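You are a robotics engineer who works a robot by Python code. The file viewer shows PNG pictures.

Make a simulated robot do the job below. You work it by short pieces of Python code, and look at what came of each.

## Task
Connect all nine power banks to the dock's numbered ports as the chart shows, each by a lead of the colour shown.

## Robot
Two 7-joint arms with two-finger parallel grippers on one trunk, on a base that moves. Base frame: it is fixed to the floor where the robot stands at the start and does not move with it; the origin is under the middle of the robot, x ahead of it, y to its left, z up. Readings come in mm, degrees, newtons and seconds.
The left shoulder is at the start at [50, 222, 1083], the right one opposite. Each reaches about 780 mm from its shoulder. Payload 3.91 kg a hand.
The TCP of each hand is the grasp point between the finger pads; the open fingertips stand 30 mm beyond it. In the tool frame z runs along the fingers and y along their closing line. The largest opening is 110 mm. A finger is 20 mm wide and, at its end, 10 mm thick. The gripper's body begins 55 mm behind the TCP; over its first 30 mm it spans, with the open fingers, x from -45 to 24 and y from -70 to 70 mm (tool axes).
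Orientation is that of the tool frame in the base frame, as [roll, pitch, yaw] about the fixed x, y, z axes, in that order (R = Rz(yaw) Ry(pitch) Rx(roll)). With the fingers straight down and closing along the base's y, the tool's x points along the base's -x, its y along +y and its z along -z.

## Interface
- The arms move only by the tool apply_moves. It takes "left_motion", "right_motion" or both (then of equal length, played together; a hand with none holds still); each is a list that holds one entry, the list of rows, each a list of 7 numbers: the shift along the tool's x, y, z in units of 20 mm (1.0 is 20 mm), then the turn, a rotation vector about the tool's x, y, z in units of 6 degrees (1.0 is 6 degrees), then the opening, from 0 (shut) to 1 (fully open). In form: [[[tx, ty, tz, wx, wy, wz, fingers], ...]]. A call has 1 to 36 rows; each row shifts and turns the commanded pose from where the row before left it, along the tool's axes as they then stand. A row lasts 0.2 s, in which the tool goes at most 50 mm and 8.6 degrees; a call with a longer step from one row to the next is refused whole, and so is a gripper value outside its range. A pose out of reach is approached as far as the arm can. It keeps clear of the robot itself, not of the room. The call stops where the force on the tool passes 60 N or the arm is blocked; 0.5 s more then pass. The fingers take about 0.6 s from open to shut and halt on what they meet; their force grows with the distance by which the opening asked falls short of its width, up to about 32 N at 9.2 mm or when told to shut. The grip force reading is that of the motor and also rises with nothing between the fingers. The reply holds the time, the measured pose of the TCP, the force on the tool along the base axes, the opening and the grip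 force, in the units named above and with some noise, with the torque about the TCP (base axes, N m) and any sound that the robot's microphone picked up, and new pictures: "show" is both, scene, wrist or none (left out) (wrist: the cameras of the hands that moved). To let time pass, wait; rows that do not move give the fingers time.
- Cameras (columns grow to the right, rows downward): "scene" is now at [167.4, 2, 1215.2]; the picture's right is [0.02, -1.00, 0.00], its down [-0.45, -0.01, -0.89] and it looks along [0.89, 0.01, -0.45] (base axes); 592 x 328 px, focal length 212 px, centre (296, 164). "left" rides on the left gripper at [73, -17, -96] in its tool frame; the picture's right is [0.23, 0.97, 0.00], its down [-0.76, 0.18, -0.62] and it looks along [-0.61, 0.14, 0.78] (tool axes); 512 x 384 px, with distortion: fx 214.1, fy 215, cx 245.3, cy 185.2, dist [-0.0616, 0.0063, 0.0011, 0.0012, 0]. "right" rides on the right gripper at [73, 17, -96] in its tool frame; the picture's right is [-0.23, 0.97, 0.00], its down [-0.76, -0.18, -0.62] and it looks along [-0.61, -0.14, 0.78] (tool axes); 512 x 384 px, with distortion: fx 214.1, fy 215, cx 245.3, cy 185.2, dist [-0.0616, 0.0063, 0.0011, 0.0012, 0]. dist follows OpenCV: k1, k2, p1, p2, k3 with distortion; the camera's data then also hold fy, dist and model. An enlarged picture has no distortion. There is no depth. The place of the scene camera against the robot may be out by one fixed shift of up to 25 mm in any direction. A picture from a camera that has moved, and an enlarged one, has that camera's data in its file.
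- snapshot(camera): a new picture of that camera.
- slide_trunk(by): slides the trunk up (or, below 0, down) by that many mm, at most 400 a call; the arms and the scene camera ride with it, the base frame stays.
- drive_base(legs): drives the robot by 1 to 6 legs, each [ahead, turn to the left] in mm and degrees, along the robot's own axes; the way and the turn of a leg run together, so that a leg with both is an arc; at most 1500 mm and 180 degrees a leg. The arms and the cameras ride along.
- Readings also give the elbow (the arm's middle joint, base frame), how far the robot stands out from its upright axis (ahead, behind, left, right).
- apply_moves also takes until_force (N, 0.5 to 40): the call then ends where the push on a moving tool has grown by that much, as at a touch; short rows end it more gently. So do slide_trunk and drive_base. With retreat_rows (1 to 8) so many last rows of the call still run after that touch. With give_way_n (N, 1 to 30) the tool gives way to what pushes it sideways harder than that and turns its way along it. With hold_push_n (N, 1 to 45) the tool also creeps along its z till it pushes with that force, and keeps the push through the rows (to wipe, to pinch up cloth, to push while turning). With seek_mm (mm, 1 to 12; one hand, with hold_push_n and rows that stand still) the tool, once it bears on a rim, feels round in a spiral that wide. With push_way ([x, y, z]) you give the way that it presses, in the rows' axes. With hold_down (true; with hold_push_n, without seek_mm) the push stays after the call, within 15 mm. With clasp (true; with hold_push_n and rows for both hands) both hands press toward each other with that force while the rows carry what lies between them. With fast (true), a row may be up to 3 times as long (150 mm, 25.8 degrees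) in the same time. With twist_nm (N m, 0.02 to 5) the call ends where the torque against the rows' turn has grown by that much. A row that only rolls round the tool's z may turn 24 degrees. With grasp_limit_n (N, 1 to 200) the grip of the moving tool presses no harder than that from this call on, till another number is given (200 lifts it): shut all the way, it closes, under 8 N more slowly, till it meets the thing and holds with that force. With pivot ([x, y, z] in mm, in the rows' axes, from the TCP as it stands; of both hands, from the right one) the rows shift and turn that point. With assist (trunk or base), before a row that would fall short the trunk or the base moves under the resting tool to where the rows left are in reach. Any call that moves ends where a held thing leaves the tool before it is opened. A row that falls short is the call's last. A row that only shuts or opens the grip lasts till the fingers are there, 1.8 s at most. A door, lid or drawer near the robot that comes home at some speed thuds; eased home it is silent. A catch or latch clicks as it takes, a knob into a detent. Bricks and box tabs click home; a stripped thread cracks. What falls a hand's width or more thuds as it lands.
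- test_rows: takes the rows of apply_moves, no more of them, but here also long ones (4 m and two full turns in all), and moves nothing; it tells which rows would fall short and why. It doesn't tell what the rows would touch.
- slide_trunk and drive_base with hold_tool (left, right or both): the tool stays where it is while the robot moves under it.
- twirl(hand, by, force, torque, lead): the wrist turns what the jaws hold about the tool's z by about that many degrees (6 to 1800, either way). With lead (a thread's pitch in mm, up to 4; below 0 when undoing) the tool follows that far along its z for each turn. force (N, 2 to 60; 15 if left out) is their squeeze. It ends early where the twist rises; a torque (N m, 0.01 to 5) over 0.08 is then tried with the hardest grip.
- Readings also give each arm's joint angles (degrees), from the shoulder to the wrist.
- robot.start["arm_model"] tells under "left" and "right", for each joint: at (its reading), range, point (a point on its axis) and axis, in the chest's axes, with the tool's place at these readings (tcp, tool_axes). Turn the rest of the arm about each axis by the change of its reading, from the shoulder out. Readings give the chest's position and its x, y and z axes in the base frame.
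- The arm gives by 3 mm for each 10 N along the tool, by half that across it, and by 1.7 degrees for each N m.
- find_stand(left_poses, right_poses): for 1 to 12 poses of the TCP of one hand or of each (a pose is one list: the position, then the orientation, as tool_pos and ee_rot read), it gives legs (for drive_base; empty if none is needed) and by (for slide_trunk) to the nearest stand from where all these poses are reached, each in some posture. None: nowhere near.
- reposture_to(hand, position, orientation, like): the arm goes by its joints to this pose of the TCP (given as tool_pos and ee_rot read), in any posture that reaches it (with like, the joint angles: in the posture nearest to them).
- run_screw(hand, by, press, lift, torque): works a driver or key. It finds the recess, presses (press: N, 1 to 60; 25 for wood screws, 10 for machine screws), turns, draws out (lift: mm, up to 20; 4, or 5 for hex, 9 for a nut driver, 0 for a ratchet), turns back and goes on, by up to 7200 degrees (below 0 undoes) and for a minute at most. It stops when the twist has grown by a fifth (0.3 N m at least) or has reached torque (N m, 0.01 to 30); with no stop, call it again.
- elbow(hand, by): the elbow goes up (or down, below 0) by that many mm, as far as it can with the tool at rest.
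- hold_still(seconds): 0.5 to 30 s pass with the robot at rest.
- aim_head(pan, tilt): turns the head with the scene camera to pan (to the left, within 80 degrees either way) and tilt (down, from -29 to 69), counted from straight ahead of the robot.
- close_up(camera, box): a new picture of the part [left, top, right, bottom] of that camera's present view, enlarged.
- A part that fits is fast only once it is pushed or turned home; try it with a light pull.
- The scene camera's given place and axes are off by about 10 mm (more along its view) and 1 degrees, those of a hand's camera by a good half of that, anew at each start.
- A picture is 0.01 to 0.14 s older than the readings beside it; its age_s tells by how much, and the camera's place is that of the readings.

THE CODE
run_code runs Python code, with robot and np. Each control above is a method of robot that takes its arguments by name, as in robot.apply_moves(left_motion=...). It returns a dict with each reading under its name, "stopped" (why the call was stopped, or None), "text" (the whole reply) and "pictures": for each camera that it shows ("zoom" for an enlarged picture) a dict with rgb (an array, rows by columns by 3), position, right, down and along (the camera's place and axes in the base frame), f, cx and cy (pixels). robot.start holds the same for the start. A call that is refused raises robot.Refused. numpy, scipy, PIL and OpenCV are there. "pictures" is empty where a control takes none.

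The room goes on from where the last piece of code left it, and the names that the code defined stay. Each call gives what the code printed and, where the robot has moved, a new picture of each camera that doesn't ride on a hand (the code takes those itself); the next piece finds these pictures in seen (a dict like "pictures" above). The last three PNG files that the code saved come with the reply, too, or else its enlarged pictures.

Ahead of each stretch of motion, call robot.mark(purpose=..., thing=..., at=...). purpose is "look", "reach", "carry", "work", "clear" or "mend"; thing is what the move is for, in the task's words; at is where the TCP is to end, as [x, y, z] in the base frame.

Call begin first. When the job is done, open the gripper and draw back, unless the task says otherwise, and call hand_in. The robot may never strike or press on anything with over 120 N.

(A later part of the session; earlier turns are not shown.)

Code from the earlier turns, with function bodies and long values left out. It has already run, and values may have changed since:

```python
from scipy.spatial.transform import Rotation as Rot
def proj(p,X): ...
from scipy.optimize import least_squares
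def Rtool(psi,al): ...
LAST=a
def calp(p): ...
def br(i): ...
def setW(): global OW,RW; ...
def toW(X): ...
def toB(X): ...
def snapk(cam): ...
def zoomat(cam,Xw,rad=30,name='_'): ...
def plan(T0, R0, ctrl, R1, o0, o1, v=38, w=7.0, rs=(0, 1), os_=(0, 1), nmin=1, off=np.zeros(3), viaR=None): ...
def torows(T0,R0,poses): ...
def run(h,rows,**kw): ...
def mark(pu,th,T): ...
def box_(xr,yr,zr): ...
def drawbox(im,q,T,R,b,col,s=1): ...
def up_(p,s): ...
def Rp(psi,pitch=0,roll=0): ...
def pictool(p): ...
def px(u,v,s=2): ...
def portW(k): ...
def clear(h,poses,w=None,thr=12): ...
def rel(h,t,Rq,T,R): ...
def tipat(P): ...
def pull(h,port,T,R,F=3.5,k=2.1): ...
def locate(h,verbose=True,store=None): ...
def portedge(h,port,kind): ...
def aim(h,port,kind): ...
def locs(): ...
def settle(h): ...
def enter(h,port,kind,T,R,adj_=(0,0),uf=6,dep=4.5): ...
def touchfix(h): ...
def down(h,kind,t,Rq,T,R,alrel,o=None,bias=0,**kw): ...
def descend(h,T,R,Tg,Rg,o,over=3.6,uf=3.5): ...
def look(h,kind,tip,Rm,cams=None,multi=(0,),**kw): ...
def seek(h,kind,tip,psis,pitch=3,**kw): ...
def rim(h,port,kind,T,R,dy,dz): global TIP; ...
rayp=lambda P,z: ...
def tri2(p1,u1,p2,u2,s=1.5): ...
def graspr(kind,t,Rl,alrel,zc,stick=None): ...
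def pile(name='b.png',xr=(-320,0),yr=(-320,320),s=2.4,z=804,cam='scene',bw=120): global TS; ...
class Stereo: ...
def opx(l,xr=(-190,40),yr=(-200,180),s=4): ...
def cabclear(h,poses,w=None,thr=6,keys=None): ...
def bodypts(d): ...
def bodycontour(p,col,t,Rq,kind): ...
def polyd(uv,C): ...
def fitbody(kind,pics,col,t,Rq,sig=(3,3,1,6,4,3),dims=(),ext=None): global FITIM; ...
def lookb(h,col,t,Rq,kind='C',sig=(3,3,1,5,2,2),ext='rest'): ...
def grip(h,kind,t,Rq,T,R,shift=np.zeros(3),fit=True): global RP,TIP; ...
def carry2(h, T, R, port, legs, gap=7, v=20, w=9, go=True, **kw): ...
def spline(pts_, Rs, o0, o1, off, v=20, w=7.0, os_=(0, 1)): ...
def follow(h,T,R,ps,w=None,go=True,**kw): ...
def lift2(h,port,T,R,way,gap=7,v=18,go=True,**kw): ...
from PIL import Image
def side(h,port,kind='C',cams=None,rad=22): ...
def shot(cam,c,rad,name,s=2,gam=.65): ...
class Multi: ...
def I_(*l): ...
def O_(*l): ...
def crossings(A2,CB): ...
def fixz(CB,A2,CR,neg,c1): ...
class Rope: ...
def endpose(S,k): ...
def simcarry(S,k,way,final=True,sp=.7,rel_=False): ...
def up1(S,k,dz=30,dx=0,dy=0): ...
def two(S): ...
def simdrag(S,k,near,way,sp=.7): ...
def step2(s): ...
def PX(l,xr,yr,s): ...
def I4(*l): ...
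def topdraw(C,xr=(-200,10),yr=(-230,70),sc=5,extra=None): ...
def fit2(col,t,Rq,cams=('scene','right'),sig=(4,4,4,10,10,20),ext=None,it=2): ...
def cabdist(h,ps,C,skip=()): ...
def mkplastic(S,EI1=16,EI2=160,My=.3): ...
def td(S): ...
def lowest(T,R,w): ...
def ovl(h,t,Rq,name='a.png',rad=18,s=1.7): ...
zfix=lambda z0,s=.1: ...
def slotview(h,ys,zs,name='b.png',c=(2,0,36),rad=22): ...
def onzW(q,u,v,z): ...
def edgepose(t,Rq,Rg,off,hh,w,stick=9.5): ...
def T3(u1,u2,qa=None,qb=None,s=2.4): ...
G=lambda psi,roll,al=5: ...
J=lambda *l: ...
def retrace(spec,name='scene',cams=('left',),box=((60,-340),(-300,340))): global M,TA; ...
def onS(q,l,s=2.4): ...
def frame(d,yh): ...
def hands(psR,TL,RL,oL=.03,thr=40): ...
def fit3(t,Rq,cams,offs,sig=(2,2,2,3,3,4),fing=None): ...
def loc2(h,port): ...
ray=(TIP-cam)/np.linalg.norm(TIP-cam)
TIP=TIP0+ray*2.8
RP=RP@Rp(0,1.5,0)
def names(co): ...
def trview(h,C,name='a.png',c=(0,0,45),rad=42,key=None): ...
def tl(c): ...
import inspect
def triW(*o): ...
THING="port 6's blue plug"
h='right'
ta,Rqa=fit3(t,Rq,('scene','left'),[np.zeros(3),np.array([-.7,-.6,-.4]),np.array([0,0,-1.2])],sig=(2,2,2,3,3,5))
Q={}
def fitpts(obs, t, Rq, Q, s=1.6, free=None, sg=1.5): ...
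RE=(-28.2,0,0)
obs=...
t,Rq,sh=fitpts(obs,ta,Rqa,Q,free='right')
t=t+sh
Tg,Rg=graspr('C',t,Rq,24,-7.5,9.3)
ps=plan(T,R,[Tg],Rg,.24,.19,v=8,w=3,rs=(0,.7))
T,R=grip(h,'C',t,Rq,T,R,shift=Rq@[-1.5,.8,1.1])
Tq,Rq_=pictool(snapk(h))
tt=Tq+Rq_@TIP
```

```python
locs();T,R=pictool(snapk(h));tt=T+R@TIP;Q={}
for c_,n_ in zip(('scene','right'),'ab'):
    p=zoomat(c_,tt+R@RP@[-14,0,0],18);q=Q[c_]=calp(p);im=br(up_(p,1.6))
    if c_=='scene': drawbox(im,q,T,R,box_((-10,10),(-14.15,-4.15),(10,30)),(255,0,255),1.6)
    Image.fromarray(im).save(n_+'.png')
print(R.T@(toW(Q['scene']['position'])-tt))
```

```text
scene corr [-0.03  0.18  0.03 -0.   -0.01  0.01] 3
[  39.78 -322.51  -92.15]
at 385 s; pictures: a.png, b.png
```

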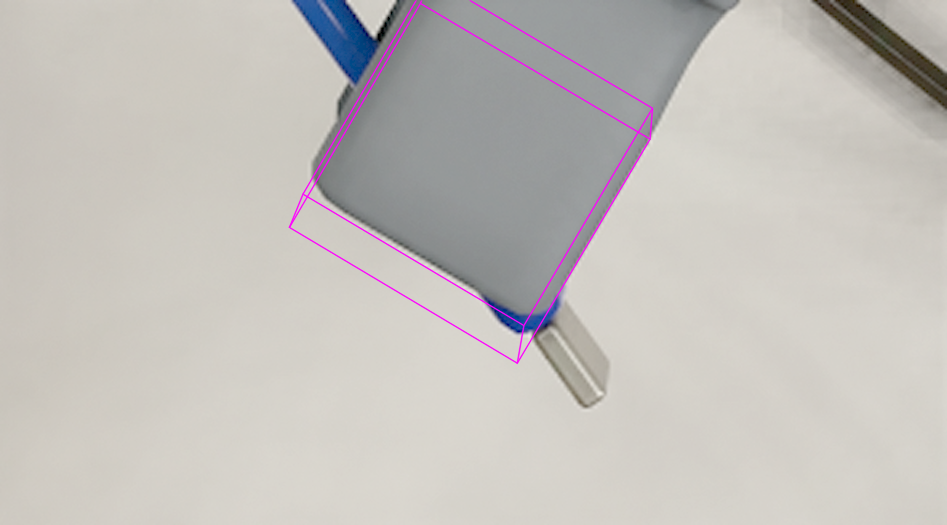

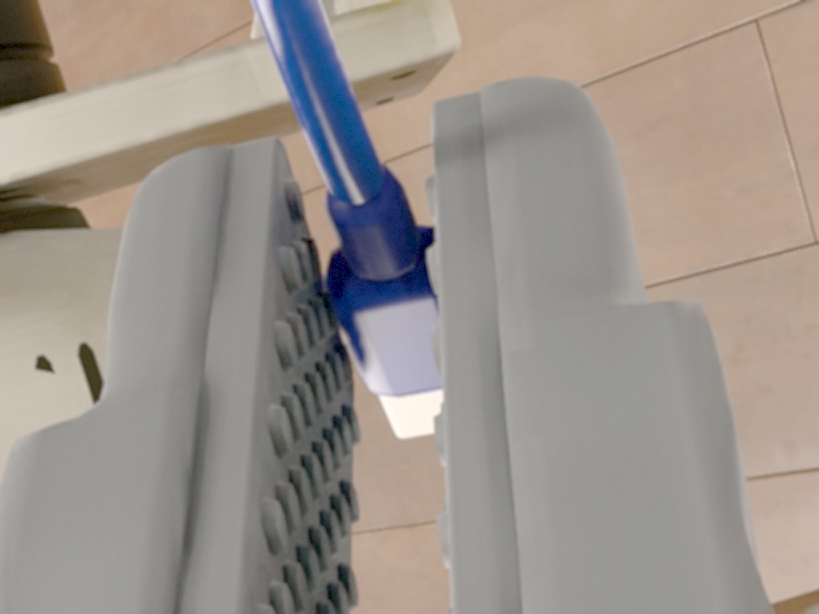

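```python
def onplane(q,uv,T,R,y,s=1.6):
    o,d=ray(q,*px(*uv,s));o=toW(o);d=RW.T@d;o=R.T@(o-T);d=R.T@d;return o+d*(y-o[1])/d[1]
for uv,y in[((587,408),-4.15),((606,396),-4.15),((610,362),4),((534,334),-4.15),((553,322),-4.15),((480,290),-8),((330,200),-8),((648,135),-5),((313,172),-12)]: print(uv,onplane(Q['scene'],uv,T,R,y))
print(onplane(Q['right'],(397,439),T,R,-4.0),TIP,TIP+RP@[0,-4,1.25],TIP+RP@[0,-4,-1.25],TIP+RP@[-6.7,-4,0])
```

```text
(587, 408) [-17.52  -4.15  33.07]
(606, 396) [-18.31  -4.15  31.47]
(610, 362) [-18.24   4.    31.21]
(534, 334) [-11.06  -4.15  30.16]
(553, 322) [-11.86  -4.15  28.57]
(480, 290) [-5.38 -8.   28.3 ]
(330, 200) [ 8.07 -8.   28.25]
(648, 135) [-10.72  -5.    11.81]
(313, 172) [ 10.44 -12.    25.96]
[-18.92  -4.    34.87] [-17.43   0.11  34.5 ] [-17.91  -3.89  33.35] [-16.93  -3.89  35.65] [-11.26  -3.88  31.87]
at 385 s; pictures: none, as the robot has not moved
```

```python
TIP=np.array([-17.45,0.05,34.2])
TL,RL=locate('left',False);z=RL[:,2];print(z,RL[:,1])
pl=[(TL,RL,.2),(TL-z*8,RL,.24),(TL-z*24+[0,0,-1],RL,.24),(TL-z*44,RL,.24),(TL-z*58,RL,.24)]
mark('clear',"port 6's blue lead",pl[-1][0])
a=follow('left',TL,RL,pl)
locs();TL,RL=locate('left');T,R=locate('right')
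shot('scene',(-200,20,870),140,'a.png',s=2)
Image.fromarray(br(up_(snapk('left'),2))).save('b.png')
```

```text
[ 0.23 -0.79 -0.57] [-0.81  0.17 -0.56]
clearance {} of 5
left t=386.2 TCP [-255.4  167.7  980. ] psi 78.2 al -46.2 roll -34.1 F [-0.8  0.1 -0.5] grip 26.4 0.0 q [73, 80, -86, 132, -68, 34, -84] | 
scene corr [-0.05  0.23 -0.01 -0.   -0.    0.01] 3
locate left ['D'] corr [-0.8   1.   -0.32 -0.02 -0.02 -0.02] res 0.1 TCP [-254.01  167.57  981.24]
locate right [] corr [0. 0. 0. 0. 0. 0.] res 0.0 TCP [-281.28   31.43  935.85]
at 386 s; pictures: scene, a.png, b.png
```

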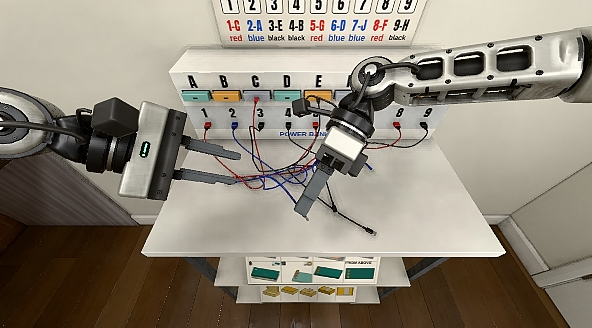

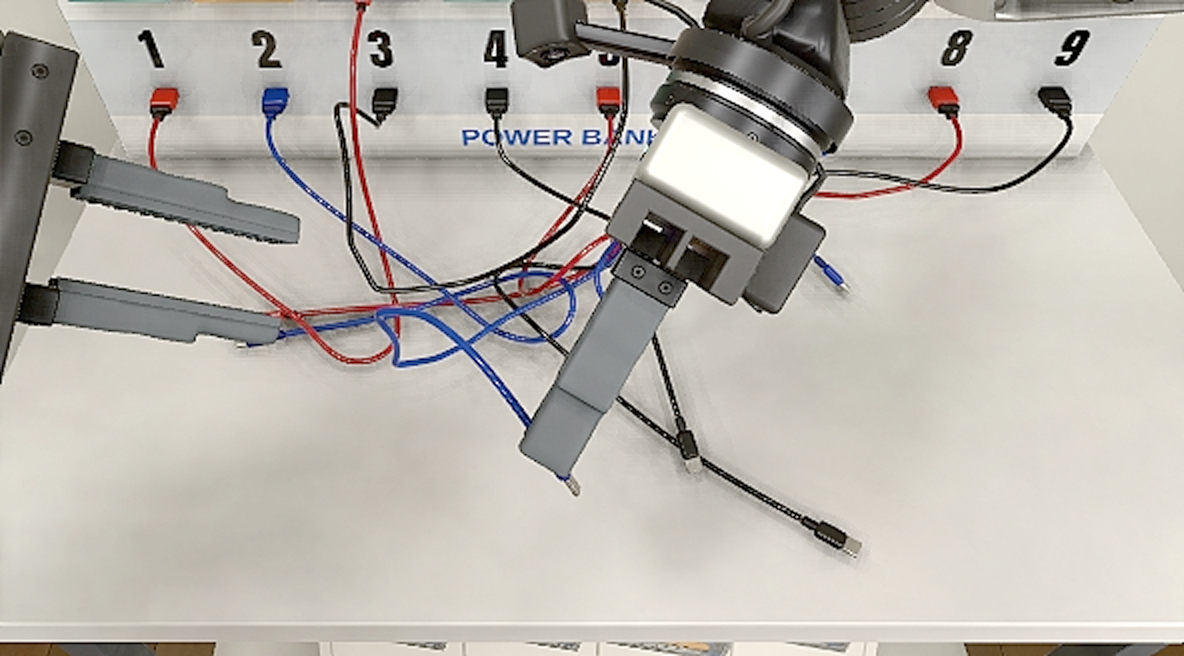

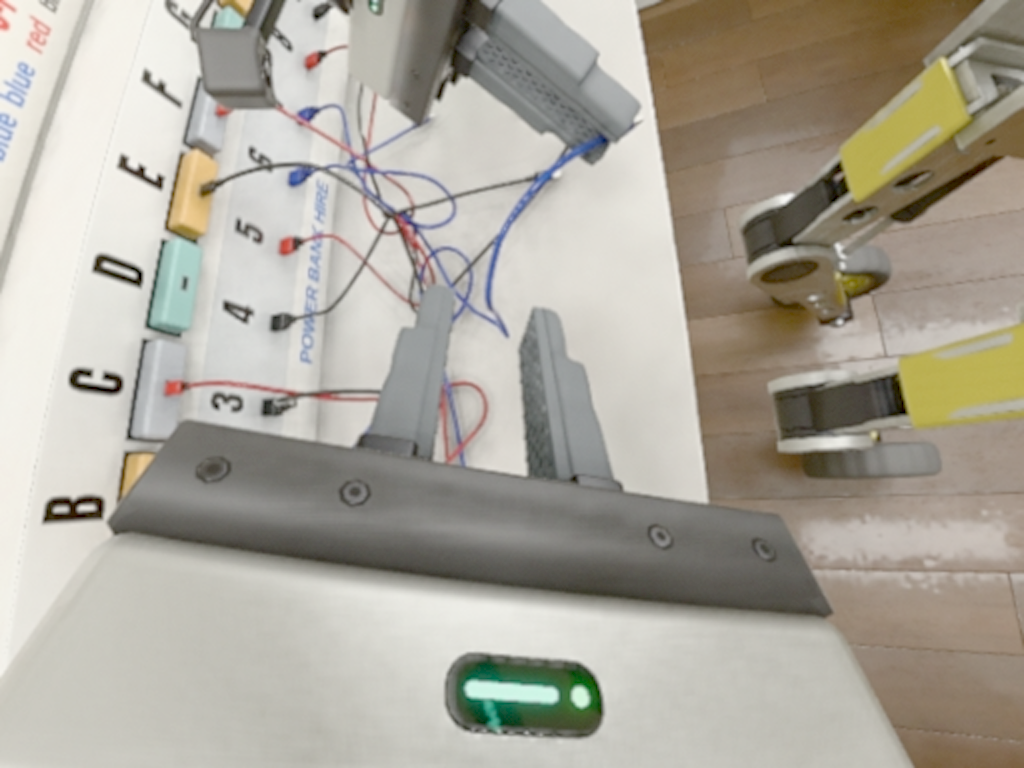

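```python
h='right';RT=RP.T
way=[((-255,-15,945),Rp(-95,15,-30)@RT),((-165,10,968),Rp(-42,4,-8)@RT),((-75,62,954),Rp(-6,0,0)@RT)]
P=portW('D');T1,R1=tipat(P+[-7,0,0])
ps=spline([T+R@TIP]+[w_[0] for w_ in way]+[P+[-7,0,0]],[R]+[w_[1] for w_ in way]+[R1],0,0,TIP,18)
print(len(ps));hands(ps,TL,RL,.24,thr=60);clear(h,ps,9)
print(robot.test_rows(right_motion=[torows(T,R,ps)])['text'][:300])
```

```text
24
hands {('cam', 'fing'): (32.2, 13), ('cam', 'body'): (27.9, 11), ('cam', 'cam'): (43.9, 13)}
clearance {} of 24
every row is in reach
at 386 s; pictures: scene
```

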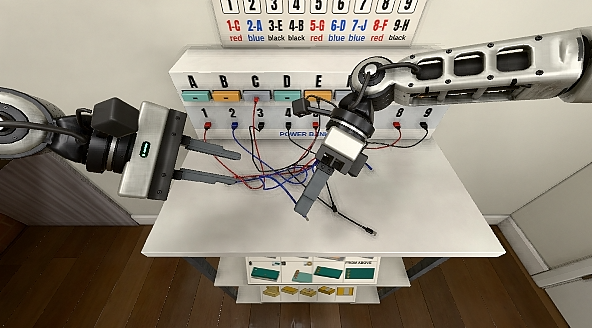

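```python
a=lift2(h,'D',T,R,way,gap=7,v=18)
T,R=aim(h,'D','C')
locs();shot('scene',(-130,20,870),150,'b.png',s=2)
side(h,'D',cams=('left',)) if False else None
```

```text
clearance {} of 24
right t=391.4 TCP [-49.7  74.1 970.2] psi 0.3 al 23.0 roll -0.3 F [-0.7 -0.3  0.4] grip 8.2 31.7 q [102, -2, -111, 66, -92, 68, -109] | 
locate right ['B', 'G'] corr [-1.14  0.43 -1.14 -0.   -0.03  0.04] res 0.1 TCP [-49.93  73.38 971.15]
port offset y -0.24 z 0.02 (spread 0.02 0.08)
port offset y -0.00 z 0.02 (spread 0.02 0.04)
fit C tip [-20.68  73.49 946.34] psi,pitch(down+),roll [ 0.21 -1.8  -0.15] centre z 945.91 good 11/11 {}
low corner in plug frame [-26.92   0.07  -5.9 ] front corner [-8.27  0.13  1.34] low z 939.6 rel [  0.18 -21.23  -0.19]
tip [-4.65  1.6   1.51] [ 0.21 -1.8  -0.15]
scene corr [-0.02  0.12  0.02 -0.   -0.    0.01] 5
at 391 s; pictures: scene, a.png, b.png
```

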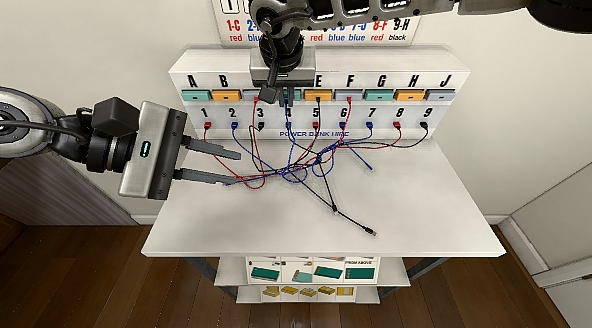

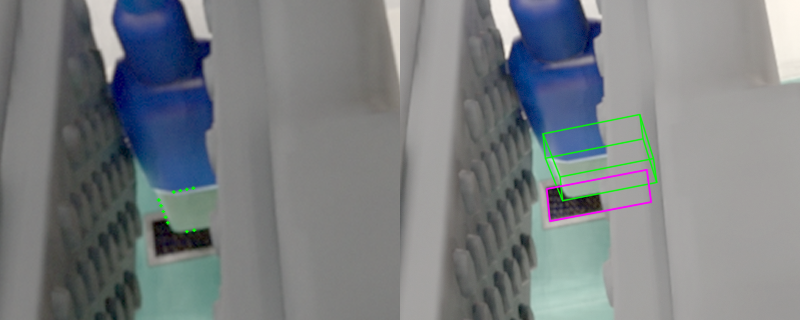

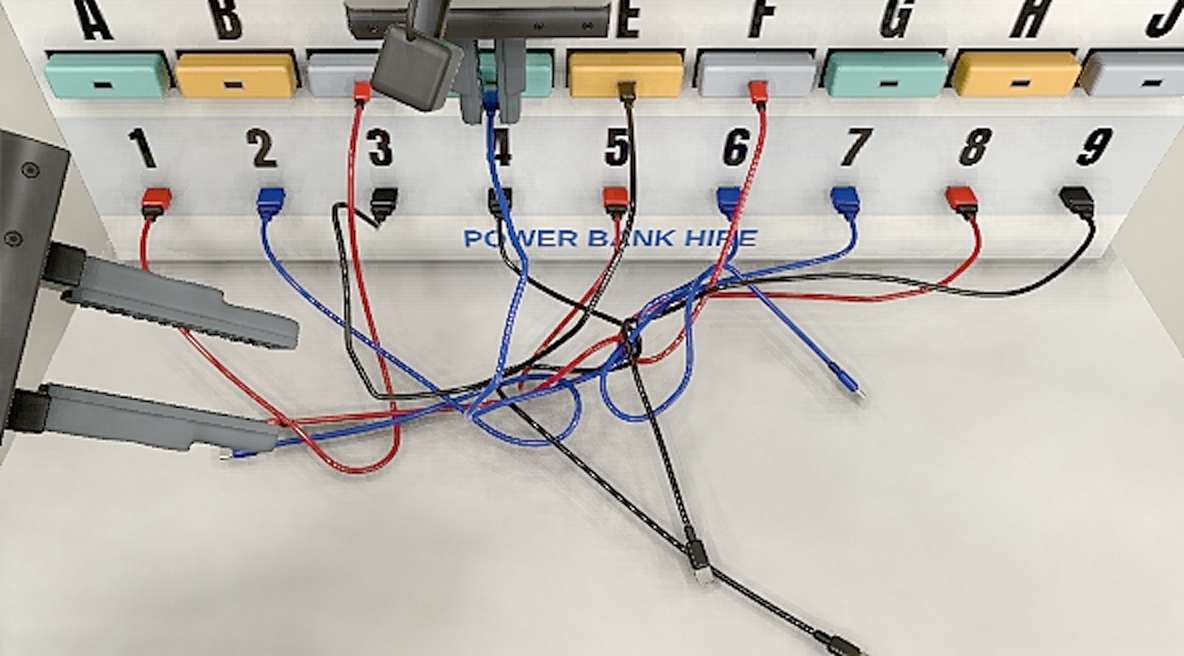

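```python
print(TIP);side(h,'D',cams=('left',),rad=16)
```

```text
[-17.23  -0.14  34.25]
at 391 s; pictures: a.png
```

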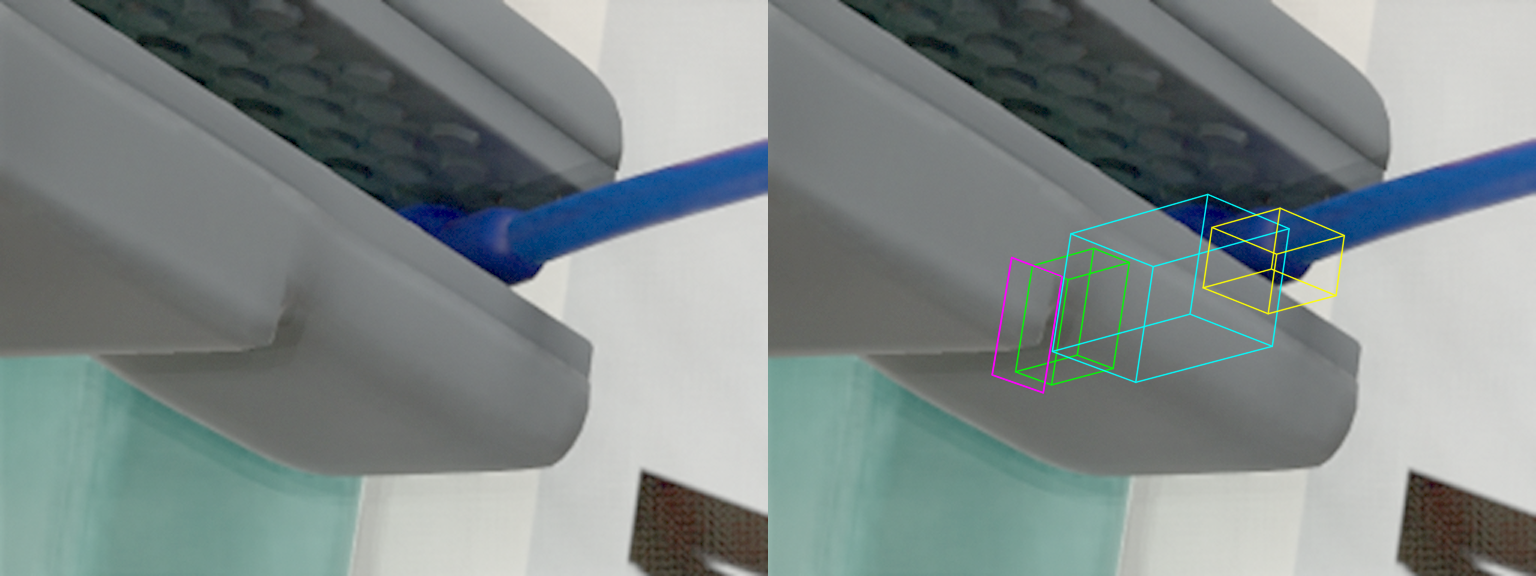

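```python
RP=Rtool(0,22.7).T
T,R=pictool(snapk(h))
T,R,dep=enter(h,'D','C',T,R,adj_=(0,0),uf=5,dep=3.5)
```

```text
right t=392.5 TCP [-46.6  72.8 970.7] psi 0.1 al 22.8 roll 0.1 F [-0.3 -0.1  0.3] grip 8.2 31.9 q [102, -2, -111, 66, -92, 67, -109] | stopped in row 3 (right hand): the force on the tool changed by as muc
tip [-2.22  0.45  0.75]
at 392 s; pictures: scene, b.png
```

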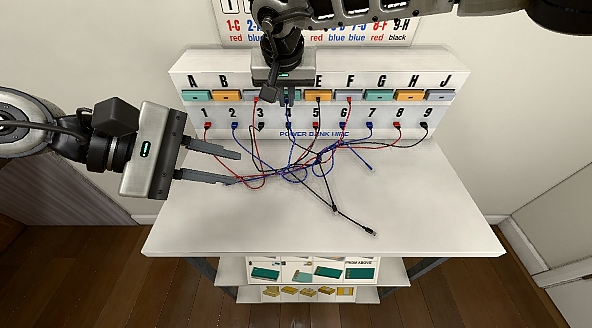

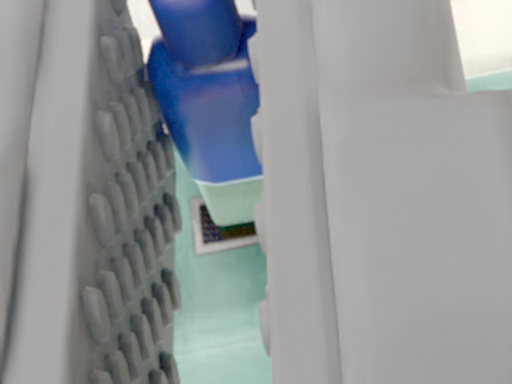

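```python
print(LAST['text'][-600:])
RPk=RP.copy()
T,R=aim(h,'D','C');print(TIP)
```

```text
joint angles: [102.1, -2.2, -110.7, 65.8, -91.9, 67.4, -109.3]
right_elbow: [714.0, -216.6, 1207.8]
right joints allow a turn about the tool's z of: [280.0, -60.0]
trunk travel left (down, up): [-393.0, 89.0]
robot x, y, heading: [326.1, -234.1, 32.1]
stands out: [580.0, 293.0, 574.0, 293.0]
chest position: [321.6, -234.3, 1151.0]
chest axes: [[0.8476, 0.5307, 0.0], [-0.5307, 0.8476, 0.0], [0.0, 0.0, 1.0]]
head pan, tilt: [-0.1, 48.0]
stopped in row 3 (right hand): the force on the tool changed by as much as was asked; the commanded pose now lies on the row's line, as far along as the tool got
locate right ['B', 'G'] corr [-0.59  0.26  0.02 -0.01 -0.02 -0.01] res 0.1 TCP [-47.39  72.5  970.47]
port offset y -0.16 z 0.04 (spread 0.00 1.56)
port offset y -0.00 z 0.02 (spread 0.02 1.48)
fit C tip [-18.28  72.52 945.47] psi,pitch(down+),roll [-0.05 -1.58  0.04] centre z 945.10 good 11/11 {}
low corner in plug frame [-26.87   0.1   -5.85] front corner [-8.23  0.12  1.39] low z 938.9 rel [  0.06 -21.22  -0.06]
tip [-2.26  0.63  0.64] [-0.05 -1.58  0.04]
[-17.17  -0.12  34.27]
at 392 s; pictures: a.png
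```

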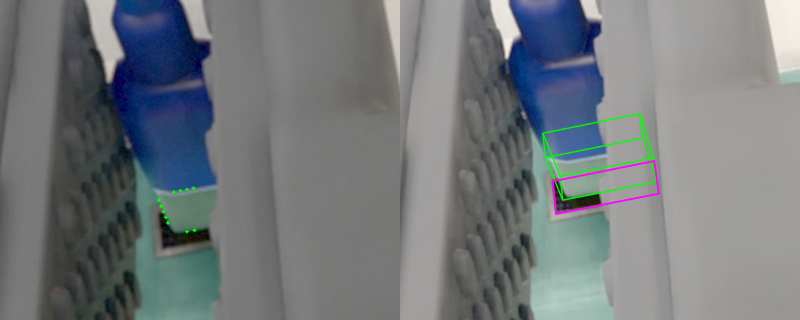

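```python
RP=RPk
def rayfix(h,port,T,R,x=0.):
    global TIP
    c=np.array([73,17 if h=='right' else -17,-96.]);d=TIP-c;d/=np.linalg.norm(d);e=T+R@TIP-portW(port);k=(x-e[0])/(R@d)[0];TIP=TIP+d*k;print('along ray',k,'tip',T+R@TIP-portW(port))
T,R=pictool(snapk(h));rayfix(h,'D',T,R,-.1)
P=portW('D');T1,R1=tipat(P+[0,-.1,.2])
mark('work',THING+' into D',T1+[6.5,0,0])
a=run(h,torows(T,R,[((T+T1)/2+[-1.2,0,0],R1,0),(T1+[-1.5,0,0],R1,0),(T1+[0,0,0],R1,0),(T1+[1.8,0,0],R1,0),(T1+[3.5,0,0],R1,0)]),until_force=5);settle(h)
T,R=locate(h,False);print('tip',T+R@TIP-P)
p=zoomat(h,P+[-3,0,0],12);Image.fromarray(br(up_(p,1.3))).save('b.png')
```

```text
along ray 2.574037719085977 tip [-0.1   0.36 -0.73]
right t=394.3 TCP [-46.4  71.6 969.9] psi -0.1 al 23.0 roll 0.0 F [-0.4  0.8  2.1] grip 8.2 31.8 q [102, -2, -111, 65, -92, 67, -110] | stopped in row 5 (right hand): the force on the tool changed by as muc
tip [ 2.06 -0.83 -0.68]
at 394 s; pictures: scene, b.png
```

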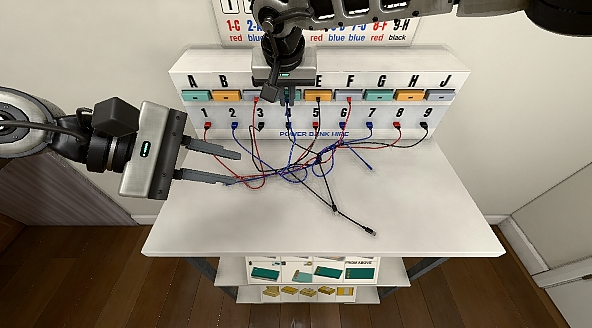

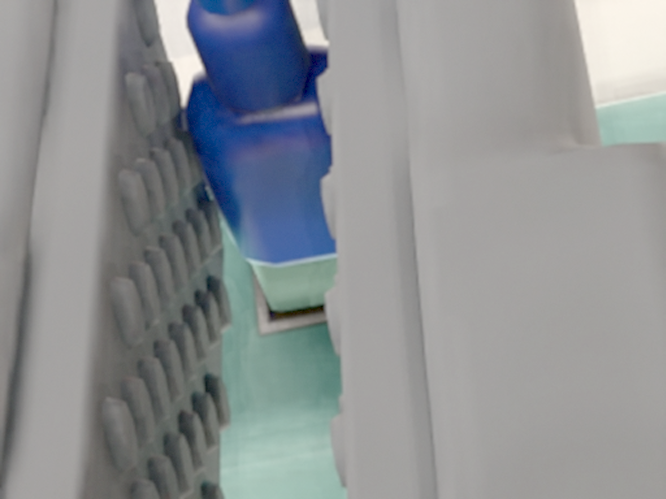

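```python
e=T+R@TIP-P;L=9.6
a=run(h,torows(T,R,[(T+[L*(i+1)/4,.2,.6],R,0) for i in range(4)]),until_force=13)
T,R=locate(h,False);print('tip',T+R@TIP-P,'snap' in a['text'])
p=zoomat(h,P+[-5,0,0],14);Image.fromarray(br(up_(p,1.3))).save('a.png')
```

```text
right t=395.6 TCP [-39.7  72.1 971.3] psi 0.0 al 22.0 roll 0.0 F [-8.9 -0.3  0.2] grip 8.2 32.1 q [101, -3, -110, 62, -91, 68, -112] | 
    ['heard: snap']
tip [ 6.34 -0.35 -0.73] True
at 396 s; pictures: scene, a.png
```

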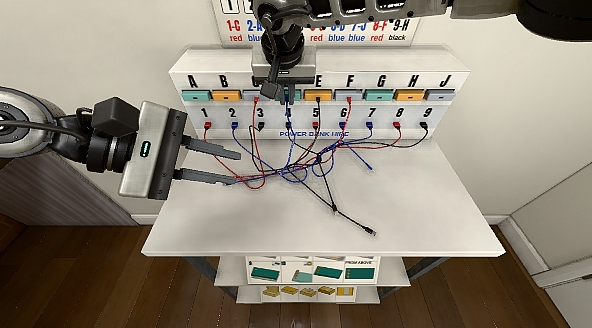

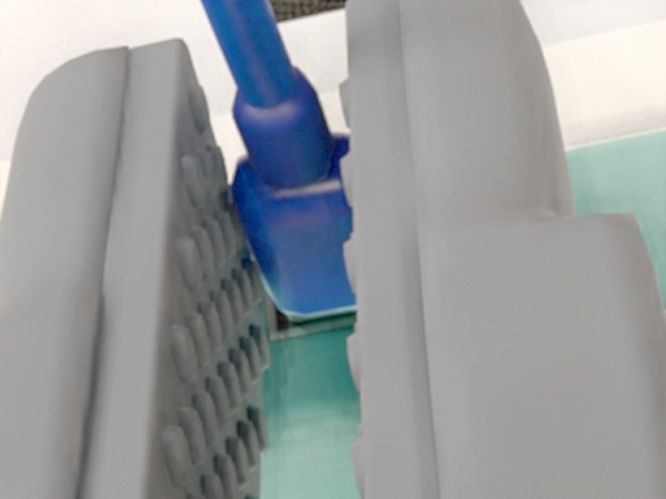

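```python
T,R=pull(h,'D',T,R,F=2.5,k=2.0)
p=zoomat(h,P+[-5,0,0],14);Image.fromarray(br(up_(p,1.1))).save('c.png')
locs();TL,RL=locate('left')
qs=calp(shot('scene',(-130,-40,815),110,'a.png',s=2.4))
ql=calp(shot('left',(-130,-60,815),110,'b.png',s=2.4))
```

```text
right t=396.2 TCP [-40.   72.  970.9] psi 0.1 al 22.9 roll 0.0 F [ 1.4  3.  -0.1] grip 8.2 31.4 q [102, -2, -110, 64, -92, 67, -111] | 
moved [-0.07  0.31 -0.46] tip [ 6.58 -0.02 -0.81]
scene corr [ 0.04  0.14  0.08 -0.   -0.01  0.  ] 5
locate left ['G'] corr [ 0.23  0.03  0.18 -0.01  0.01  0.01] res 0.1 TCP [-254.3   166.74  980.87]
at 396 s; pictures: scene, c.png, a.png, b.png
```

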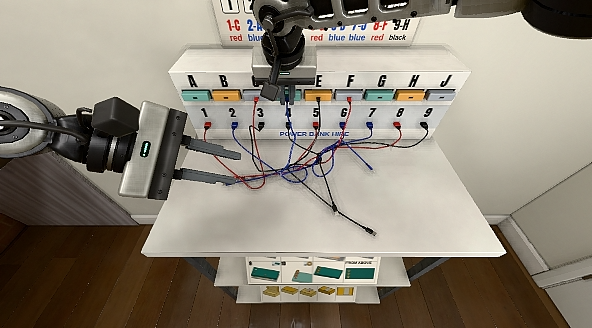

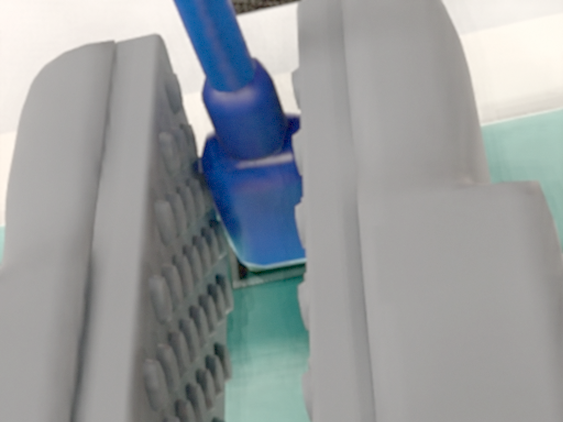

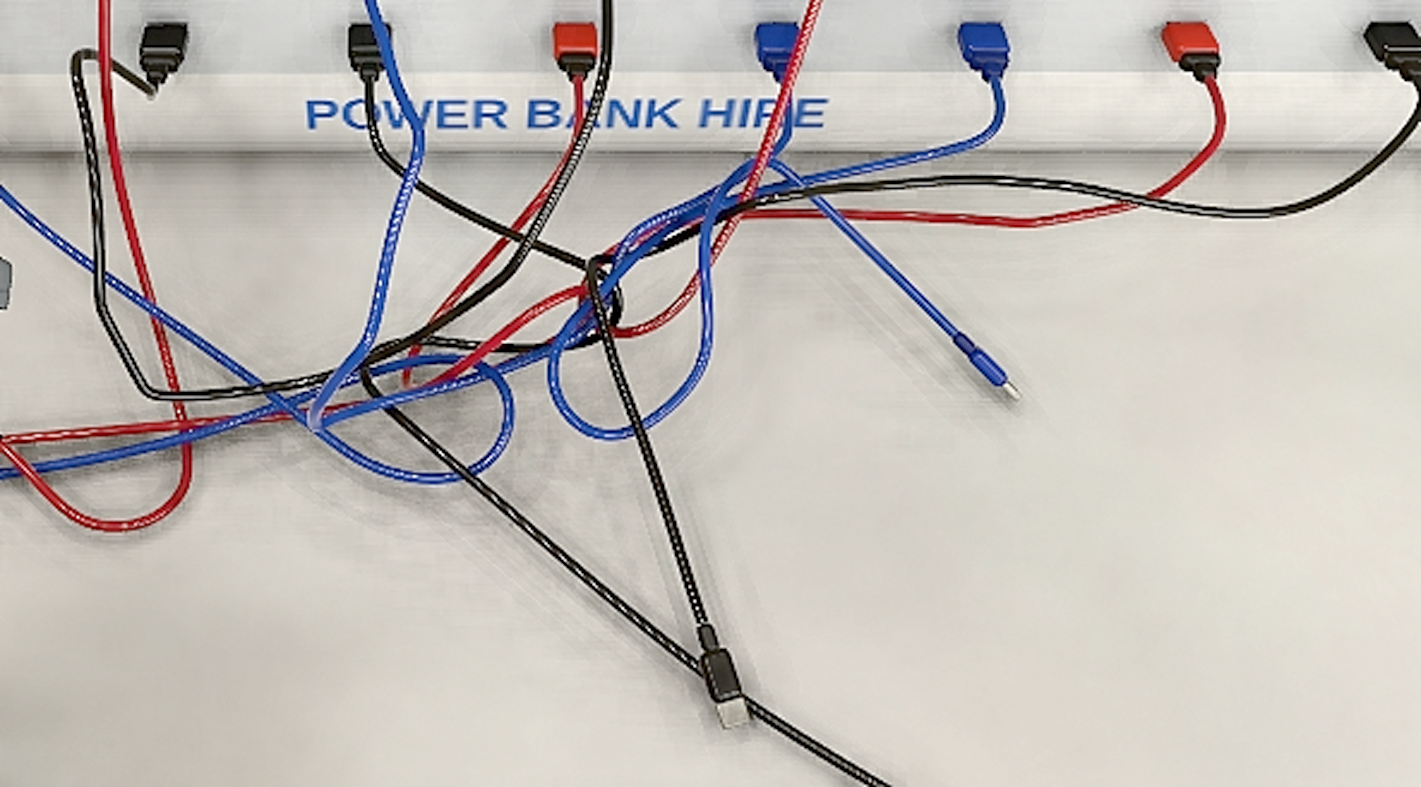

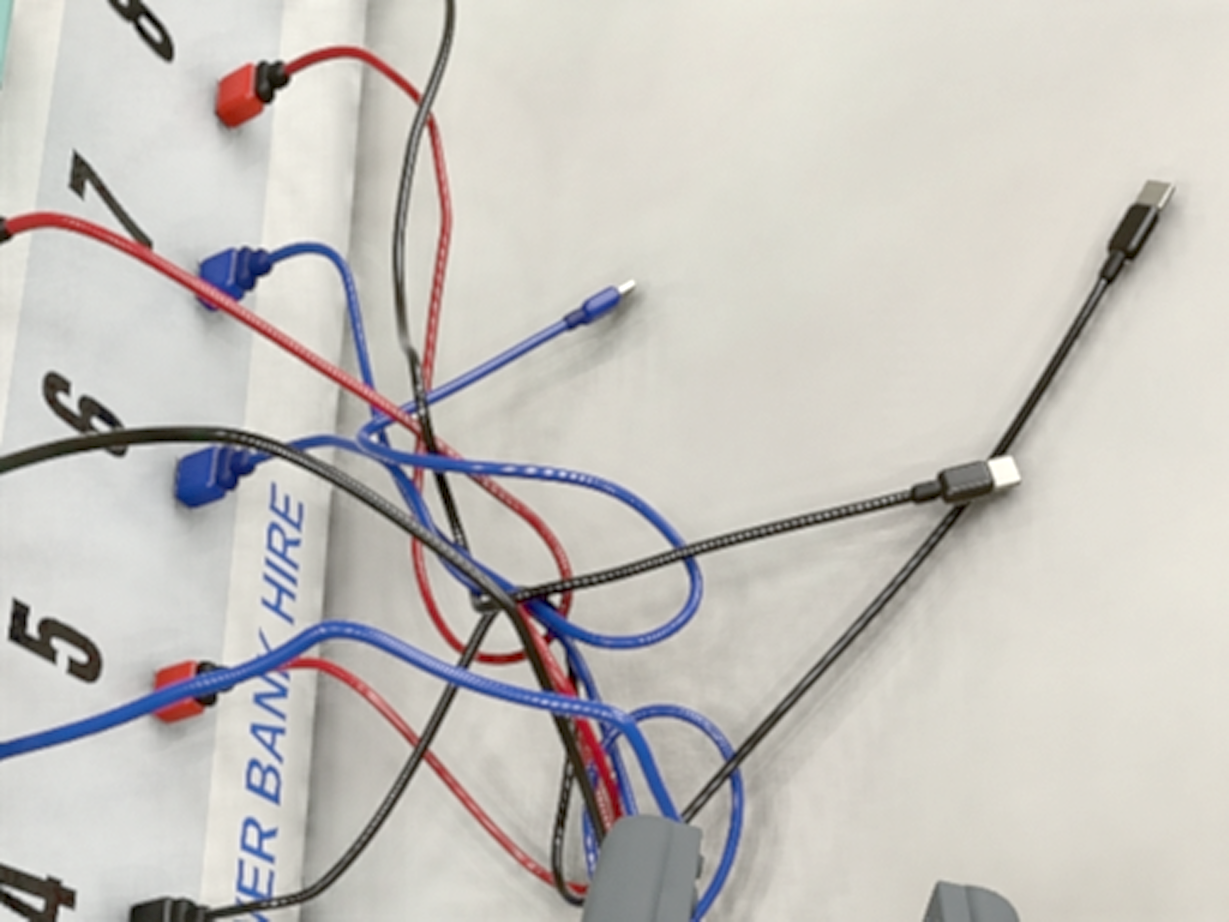

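```python
retrace(None,cams=('left',))
sp={'B3':([1000,80,990,135,900,158,800,182,700,208,640,245,590,305,552,365,570,420,620,436,680,405,708,340,705,260,720,195,760,162,800,182,850,228,900,280,958,337],'B',850,803),
'K2':([1418,95,1400,150,1340,195,1260,213,1140,198,1000,180,880,184,770,197,700,228,640,252,597,264,600,310,630,400,665,500,703,622],'K',850,830),
'R3':([1212,80,1218,135,1170,190,1100,212,1020,222,880,216,760,213,680,222,610,252,583,290,620,332,665,322,705,270,745,205,775,115,815,0],'R',850,920)}
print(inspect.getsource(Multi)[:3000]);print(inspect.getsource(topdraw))
```

```text
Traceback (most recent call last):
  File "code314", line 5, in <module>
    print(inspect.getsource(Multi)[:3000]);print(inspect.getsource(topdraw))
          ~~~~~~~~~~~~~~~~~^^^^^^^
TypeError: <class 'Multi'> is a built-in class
at 396 s; pictures: 3708_zoom.png, 3709_zoom.png, 3710_zoom.png
```

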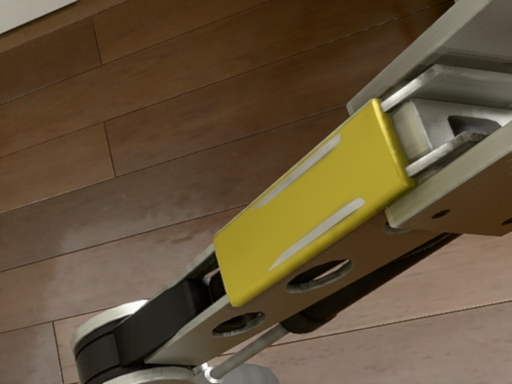

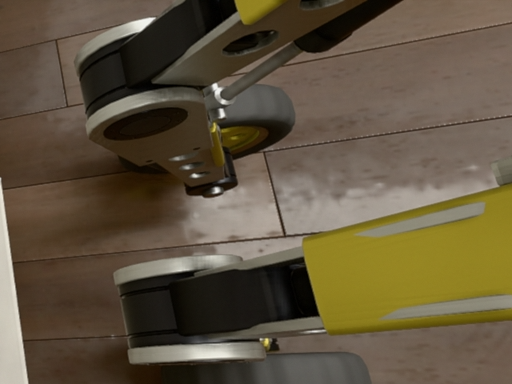

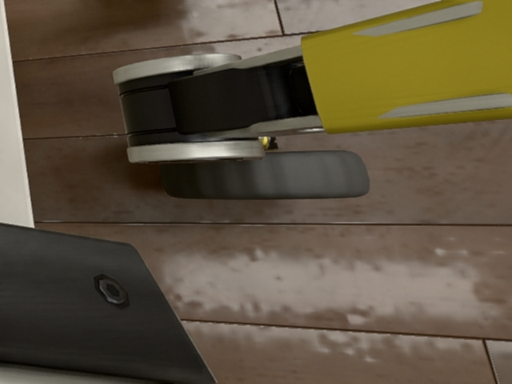

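```python
from scipy.interpolate import splprep,splev
def dens(l,n):
    P=np.array(l,float).reshape(-1,2);tck,u=splprep(P.T,s=0,k=min(3,len(P)-1));return np.array(splev(np.linspace(0,1,n),tck)).T
def stereo(qa,la,qb,lb,sa=2.4,sb=2.4,n=120):
    A=[ray(qa,*px(u,v,sa)) for u,v in dens(la,n)];B=[ray(qb,*px(u,v,sb)) for u,v in dens(lb,n*3)]
    oa,ob=A[0][0],B[0][0];da=np.array([a[1] for a in A]);db=np.array([b[1] for b in B]);da/=np.linalg.norm(da,axis=1)[:,None];db/=np.linalg.norm(db,axis=1)[:,None]
    w=oa-ob;b=da@db.T;d=(da@w)[:,None];e=(db@w)[None,:];s=(b*e-d)/(1-b*b);t=(e-b*d)/(1-b*b)
    Pa=oa+s[...,None]*da[:,None];Pb=ob+t[...,None]*db[None];E=np.linalg.norm(Pa-Pb,axis=2);X=(Pa+Pb)/2
    cost=np.minimum(E,5)**2+10*(X[...,2]<799);D=cost[0].copy();bk=[];m=len(B)
    for i in range(1,n):
        c=np.full((m,16),1e9)
        for k in range(16): c[k:,k]=D[:m-k]+.06*np.sum((X[i,k:]-X[i-1,:m-k])**2,1)
        k=c.argmin(1);bk.append(np.arange(m)-k);D=c.min(1)+cost[i]
    j=D.argmin();js=[j]
    for b_ in bk[::-1]: j=b_[j];js.append(j)
    js=js[::-1];C=np.array([toW(X[i,j]) for i,j in enumerate(js)]);print('err',np.round(np.percentile([E[i,j] for i,j in enumerate(js)],[50,90,100]),1),'len',np.linalg.norm(np.diff(C,axis=0),axis=1).sum().round());return C
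lp={'B3':[270,260,315,247,345,270,360,340,375,410,400,470,440,540,490,590,550,620,600,643,660,635,695,600,690,555,660,515,600,482,500,470,420,462,375,450,365,432,400,412,480,368,566,323],
'K2':[450,0,440,70,415,150,400,230,405,340,420,400,440,480,465,550,478,600,495,602,600,578,700,548,800,520,912,494],
'R3':[285,72,340,50,390,70,430,120,447,200,435,320,422,450,417,560,430,620,470,655,520,655,560,625,567,570,530,520,470,470,400,415,300,350,200,290,100,238,40,218,10,225]}
C6={}
for k in lp:
    l=sp[k][0][8:] if k=='K2' else sp[k][0]
    C6[k]=stereo(qs,l,ql,lp[k]);print(k,np.round(C6[k][::7]).astype(int).tolist(),np.round(C6[k][-1]))
Image.fromarray(br(up_(zoomat('scene',np.array([-105,-120,805.]),35),1.6))).save('a.png')
```

```text
err [0.2 0.4 1.1] len 467.0
B3 [[-30, -144, 860], [-53, -132, 853], [-59, -105, 851], [-65, -80, 849], [-82, -52, 858], [-97, -27, 861], [-111, -9, 854], [-133, 8, 851], [-156, 13, 845], [-163, -5, 835], [-155, -25, 842], [-138, -33, 854], [-119, -32, 867], [-90, -43, 871], [-79, -66, 862], [-84, -87, 843], [-101, -103, 836], [-108, -123, 818]] [-108. -123.  818.]
err [0.2 0.5 0.7] len 320.0
K2 [[-81, -179, 854], [-75, -163, 854], [-78, -143, 859], [-80, -124, 862], [-84, -105, 865], [-91, -86, 870], [-101, -66, 877], [-106, -49, 877], [-103, -35, 865], [-104, -21, 855], [-111, -3, 857], [-129, -1, 854], [-147, -5, 849], [-161, -10, 843], [-176, -14, 837], [-190, -19, 831], [-204, -23, 825], [-217, -27, 818]] [-217.  -27.  818.]
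err [0.2 0.4 0.7] len 432.0
R3 [[-30, -216, 861], [-59, -208, 856], [-76, -187, 851], [-86, -162, 852], [-84, -141, 846], [-75, -122, 839], [-76, -97, 842], [-78, -73, 845], [-71, -51, 838], [-69, -29, 830], [-89, -6, 835], [-117, -3, 835], [-125, -23, 844], [-113, -36, 858], [-101, -46, 873], [-92, -52, 891], [-82, -56, 909], [-68, -64, 923]] [-68. -64. 923.]
at 396 s; pictures: a.png
```

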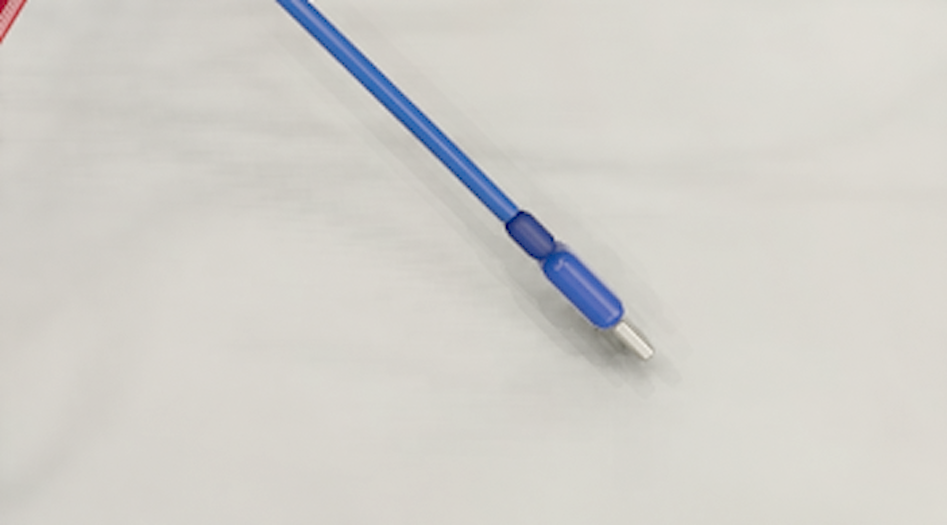

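```python
def line3(qa,a0,a1,qb,b0,b1,sa=2.4,sb=2.4):
    ns=[]
    for q,p0,p1,s in((qa,a0,a1,sa),(qb,b0,b1,sb)):
        n=np.cross(ray(q,*px(*p0,s))[1],ray(q,*px(*p1,s))[1]);ns.append(n/np.linalg.norm(n))
    d=np.cross(*ns);print('plane angle',np.degrees(np.arcsin(np.linalg.norm(d))));d=RW.T@d/np.linalg.norm(d);return d
rf,e=triW((qs,*px(958,337,2.4)),(ql,*px(566,323,2.4)));tp,e2=triW((qs,*px(1017,396,2.4)),(ql,*px(635,285,2.4)));print(rf,e,tp,e2,np.linalg.norm(tp-rf))
d=line3(qs,(958,337),(850,228),ql,(566,323),(440,390));d*=np.sign(d[2]);print(d,np.degrees(np.arctan2(d[1],d[0])),np.degrees(np.arcsin(d[2])))
dp=(tp-rf)/np.linalg.norm(tp-rf);print(np.degrees(np.arctan2(dp[1],dp[0])),np.degrees(np.arcsin(dp[2])))
for s_ in(20,30,40,50,60):
    X=rf+d*s_;print(s_,X,{k:np.linalg.norm(C6[k]-X,axis=1).min().round(1) for k in('K2','R3')})
```

```text
[-108.38 -123.    818.14] [0.4, 0.4] [-124.59 -141.61  806.06] [0.4, 0.4] 27.485816012756953
plane angle 18.639510510660582
[0.46 0.71 0.53] 57.13089524025481 31.66940485423969
-131.05598602877205 -26.074060097979686
20 [ -99.14 -108.7   828.64] {'K2': np.float64(38.8), 'R3': np.float64(26.4)}
30 [ -94.52 -101.55  833.89] {'K2': np.float64(32.7), 'R3': np.float64(20.1)}
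40 [-89.9  -94.4  839.14] {'K2': np.float64(27.5), 'R3': np.float64(13.9)}
50 [-85.28 -87.25 844.39] {'K2': np.float64(23.7), 'R3': np.float64(8.4)}
60 [-80.66 -80.1  849.64] {'K2': np.float64(22.5), 'R3': np.float64(6.2)}
at 396 s; pictures: none, as the robot has not moved
```

```python
tb3,Rb3=fit3(tp,Rp(-131,26,-52),('scene','left'),[np.zeros(3)],sig=(1,1,1,3,3,10))
Pp=rf+d*29;Cx={k:C6[k] for k in('K2','R3')};Cx['B3loop']=C6['B3'][:95]
OFF=np.array([0,0,23.5])
for ro,al in[(-35,5),(-40,10),(-40,0),(-45,10)]:
    Rg=Rp(56,-31,ro)@Rtool(0,al);Tg=Pp-Rg@OFF;print(ro,al,Tg,Rg[:,2]);cabdist('left',[(Tg-Rg[:,2]*s_,Rg,.13) for s_ in(0,10,20,40)],Cx);clear('left',[(Tg,Rg,.13)],thr=25)
    pl=plan(TL,RL,[TL+[0,-100,0],Tg-Rg[:,2]*90,Tg],Rg,.24,.13)
    Pe=np.array([-175,-150,885]);Re=Rp(48,-18,ro-8)@Rtool(0,al);pl2=spline([Pp,Pe],[Rg,Re],0,0,OFF)
    print(robot.test_rows(left_motion=[torows(TL,RL,(pl[1::2]+[pl[-1]]+pl2))])['text'][:300])
    Te=pl2[-1][0];t1=Te+Re@Rg.T@(tb3-Tg);Rq1=Re@Rg.T@Rb3;print(t1,Rot.from_matrix(Rq1).as_euler('ZYX',degrees=True))
    Tr,Rr=graspr('C',t1,Rq1,22,-7.5,9.3);hands([(Tr,Rr,.2)],Te,Re,thr=40);clear('right',[(Tr,Rr,.2)],thr=40);cabdist('right',[(Tr,Rr,.2)],Cx)
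```

```text
fit C tip [-123.08 -140.21  806.55] psi,pitch(down+),roll [-125.68   27.73  -35.36] centre z 812.92 good 55/75 {}
-35 5 [-112.62 -104.4   848.75] [ 0.75  0.09 -0.65]
cables {('fing', 'K2'): (6.4, 0), ('fing', 'R3'): (3.3, 0)}
clearance {('fing', 'table'): (15.9, 0)} of 1
every row is in reach
[-211.39 -187.07  869.19] [-134.     14.97  -27.1 ]
hands {('body', 'body'): (1.4, 0), ('body', 'hous'): (25.6, 0), ('body', 'fing'): (26.9, 0), ('hous', 'body'): (35.2, 0), ('fing', 'body'): (24.8, 0), ('fing', 'fing'): (1.8, 0)}
clearance {} of 1
cables {}
-40 10 [-114.38 -104.42  846.46] [ 0.83  0.09 -0.56]
cables {('fing', 'R3'): (5.1, 0)}
clearance {('fing', 'table'): (15.1, 0)} of 1
every row is in reach
[-211.39 -187.07  869.19] [-134.     14.97  -27.1 ]
hands {('body', 'body'): (2.1, 0), ('body', 'hous'): (33.6, 0), ('body', 'fing'): (35.1, 0), ('fing', 'body'): (30.8, 0), ('fing', 'fing'): (1.1, 0)}
clearance {} of 1
cables {}
-40 0 [-112.69 -101.5   848.8 ] [ 0.75 -0.03 -0.66]
cables {('fing', 'K2'): (6.5, 0), ('fing', 'R3'): (3.7, 0)}
clearance {('fing', 'table'): (15.5, 0)} of 1
every row is in reach
[-211.39 -187.07  869.19] [-134.     14.97  -27.1 ]
hands {('body', 'body'): (3.2, 0), ('body', 'hous'): (32.1, 0), ('body', 'fing'): (30.3, 0), ('fing', 'body'): (32.1, 0), ('fing', 'fing'): (1.8, 0)}
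clearance {} of 1
cables {}
-45 10 [-115.22 -103.    845.29] [ 0.86  0.03 -0.51]
cables {('fing', 'R3'): (6.3, 0)}
clearance {('body', 'table'): (24.3, 0), ('fing', 'table'): (14.5, 0)} of 1
every row is in reach
[-211.39 -187.07  869.19] [-134.     14.97  -27.1 ]
hands {('body', 'body'): (10.4, 0), ('fing', 'body'): (36.5, 0), ('fing', 'fing'): (2.5, 0)}
clearance {} of 1
cables {}
at 396 s; pictures: scene, 3714_zoom.png, 3716_zoom.png
```

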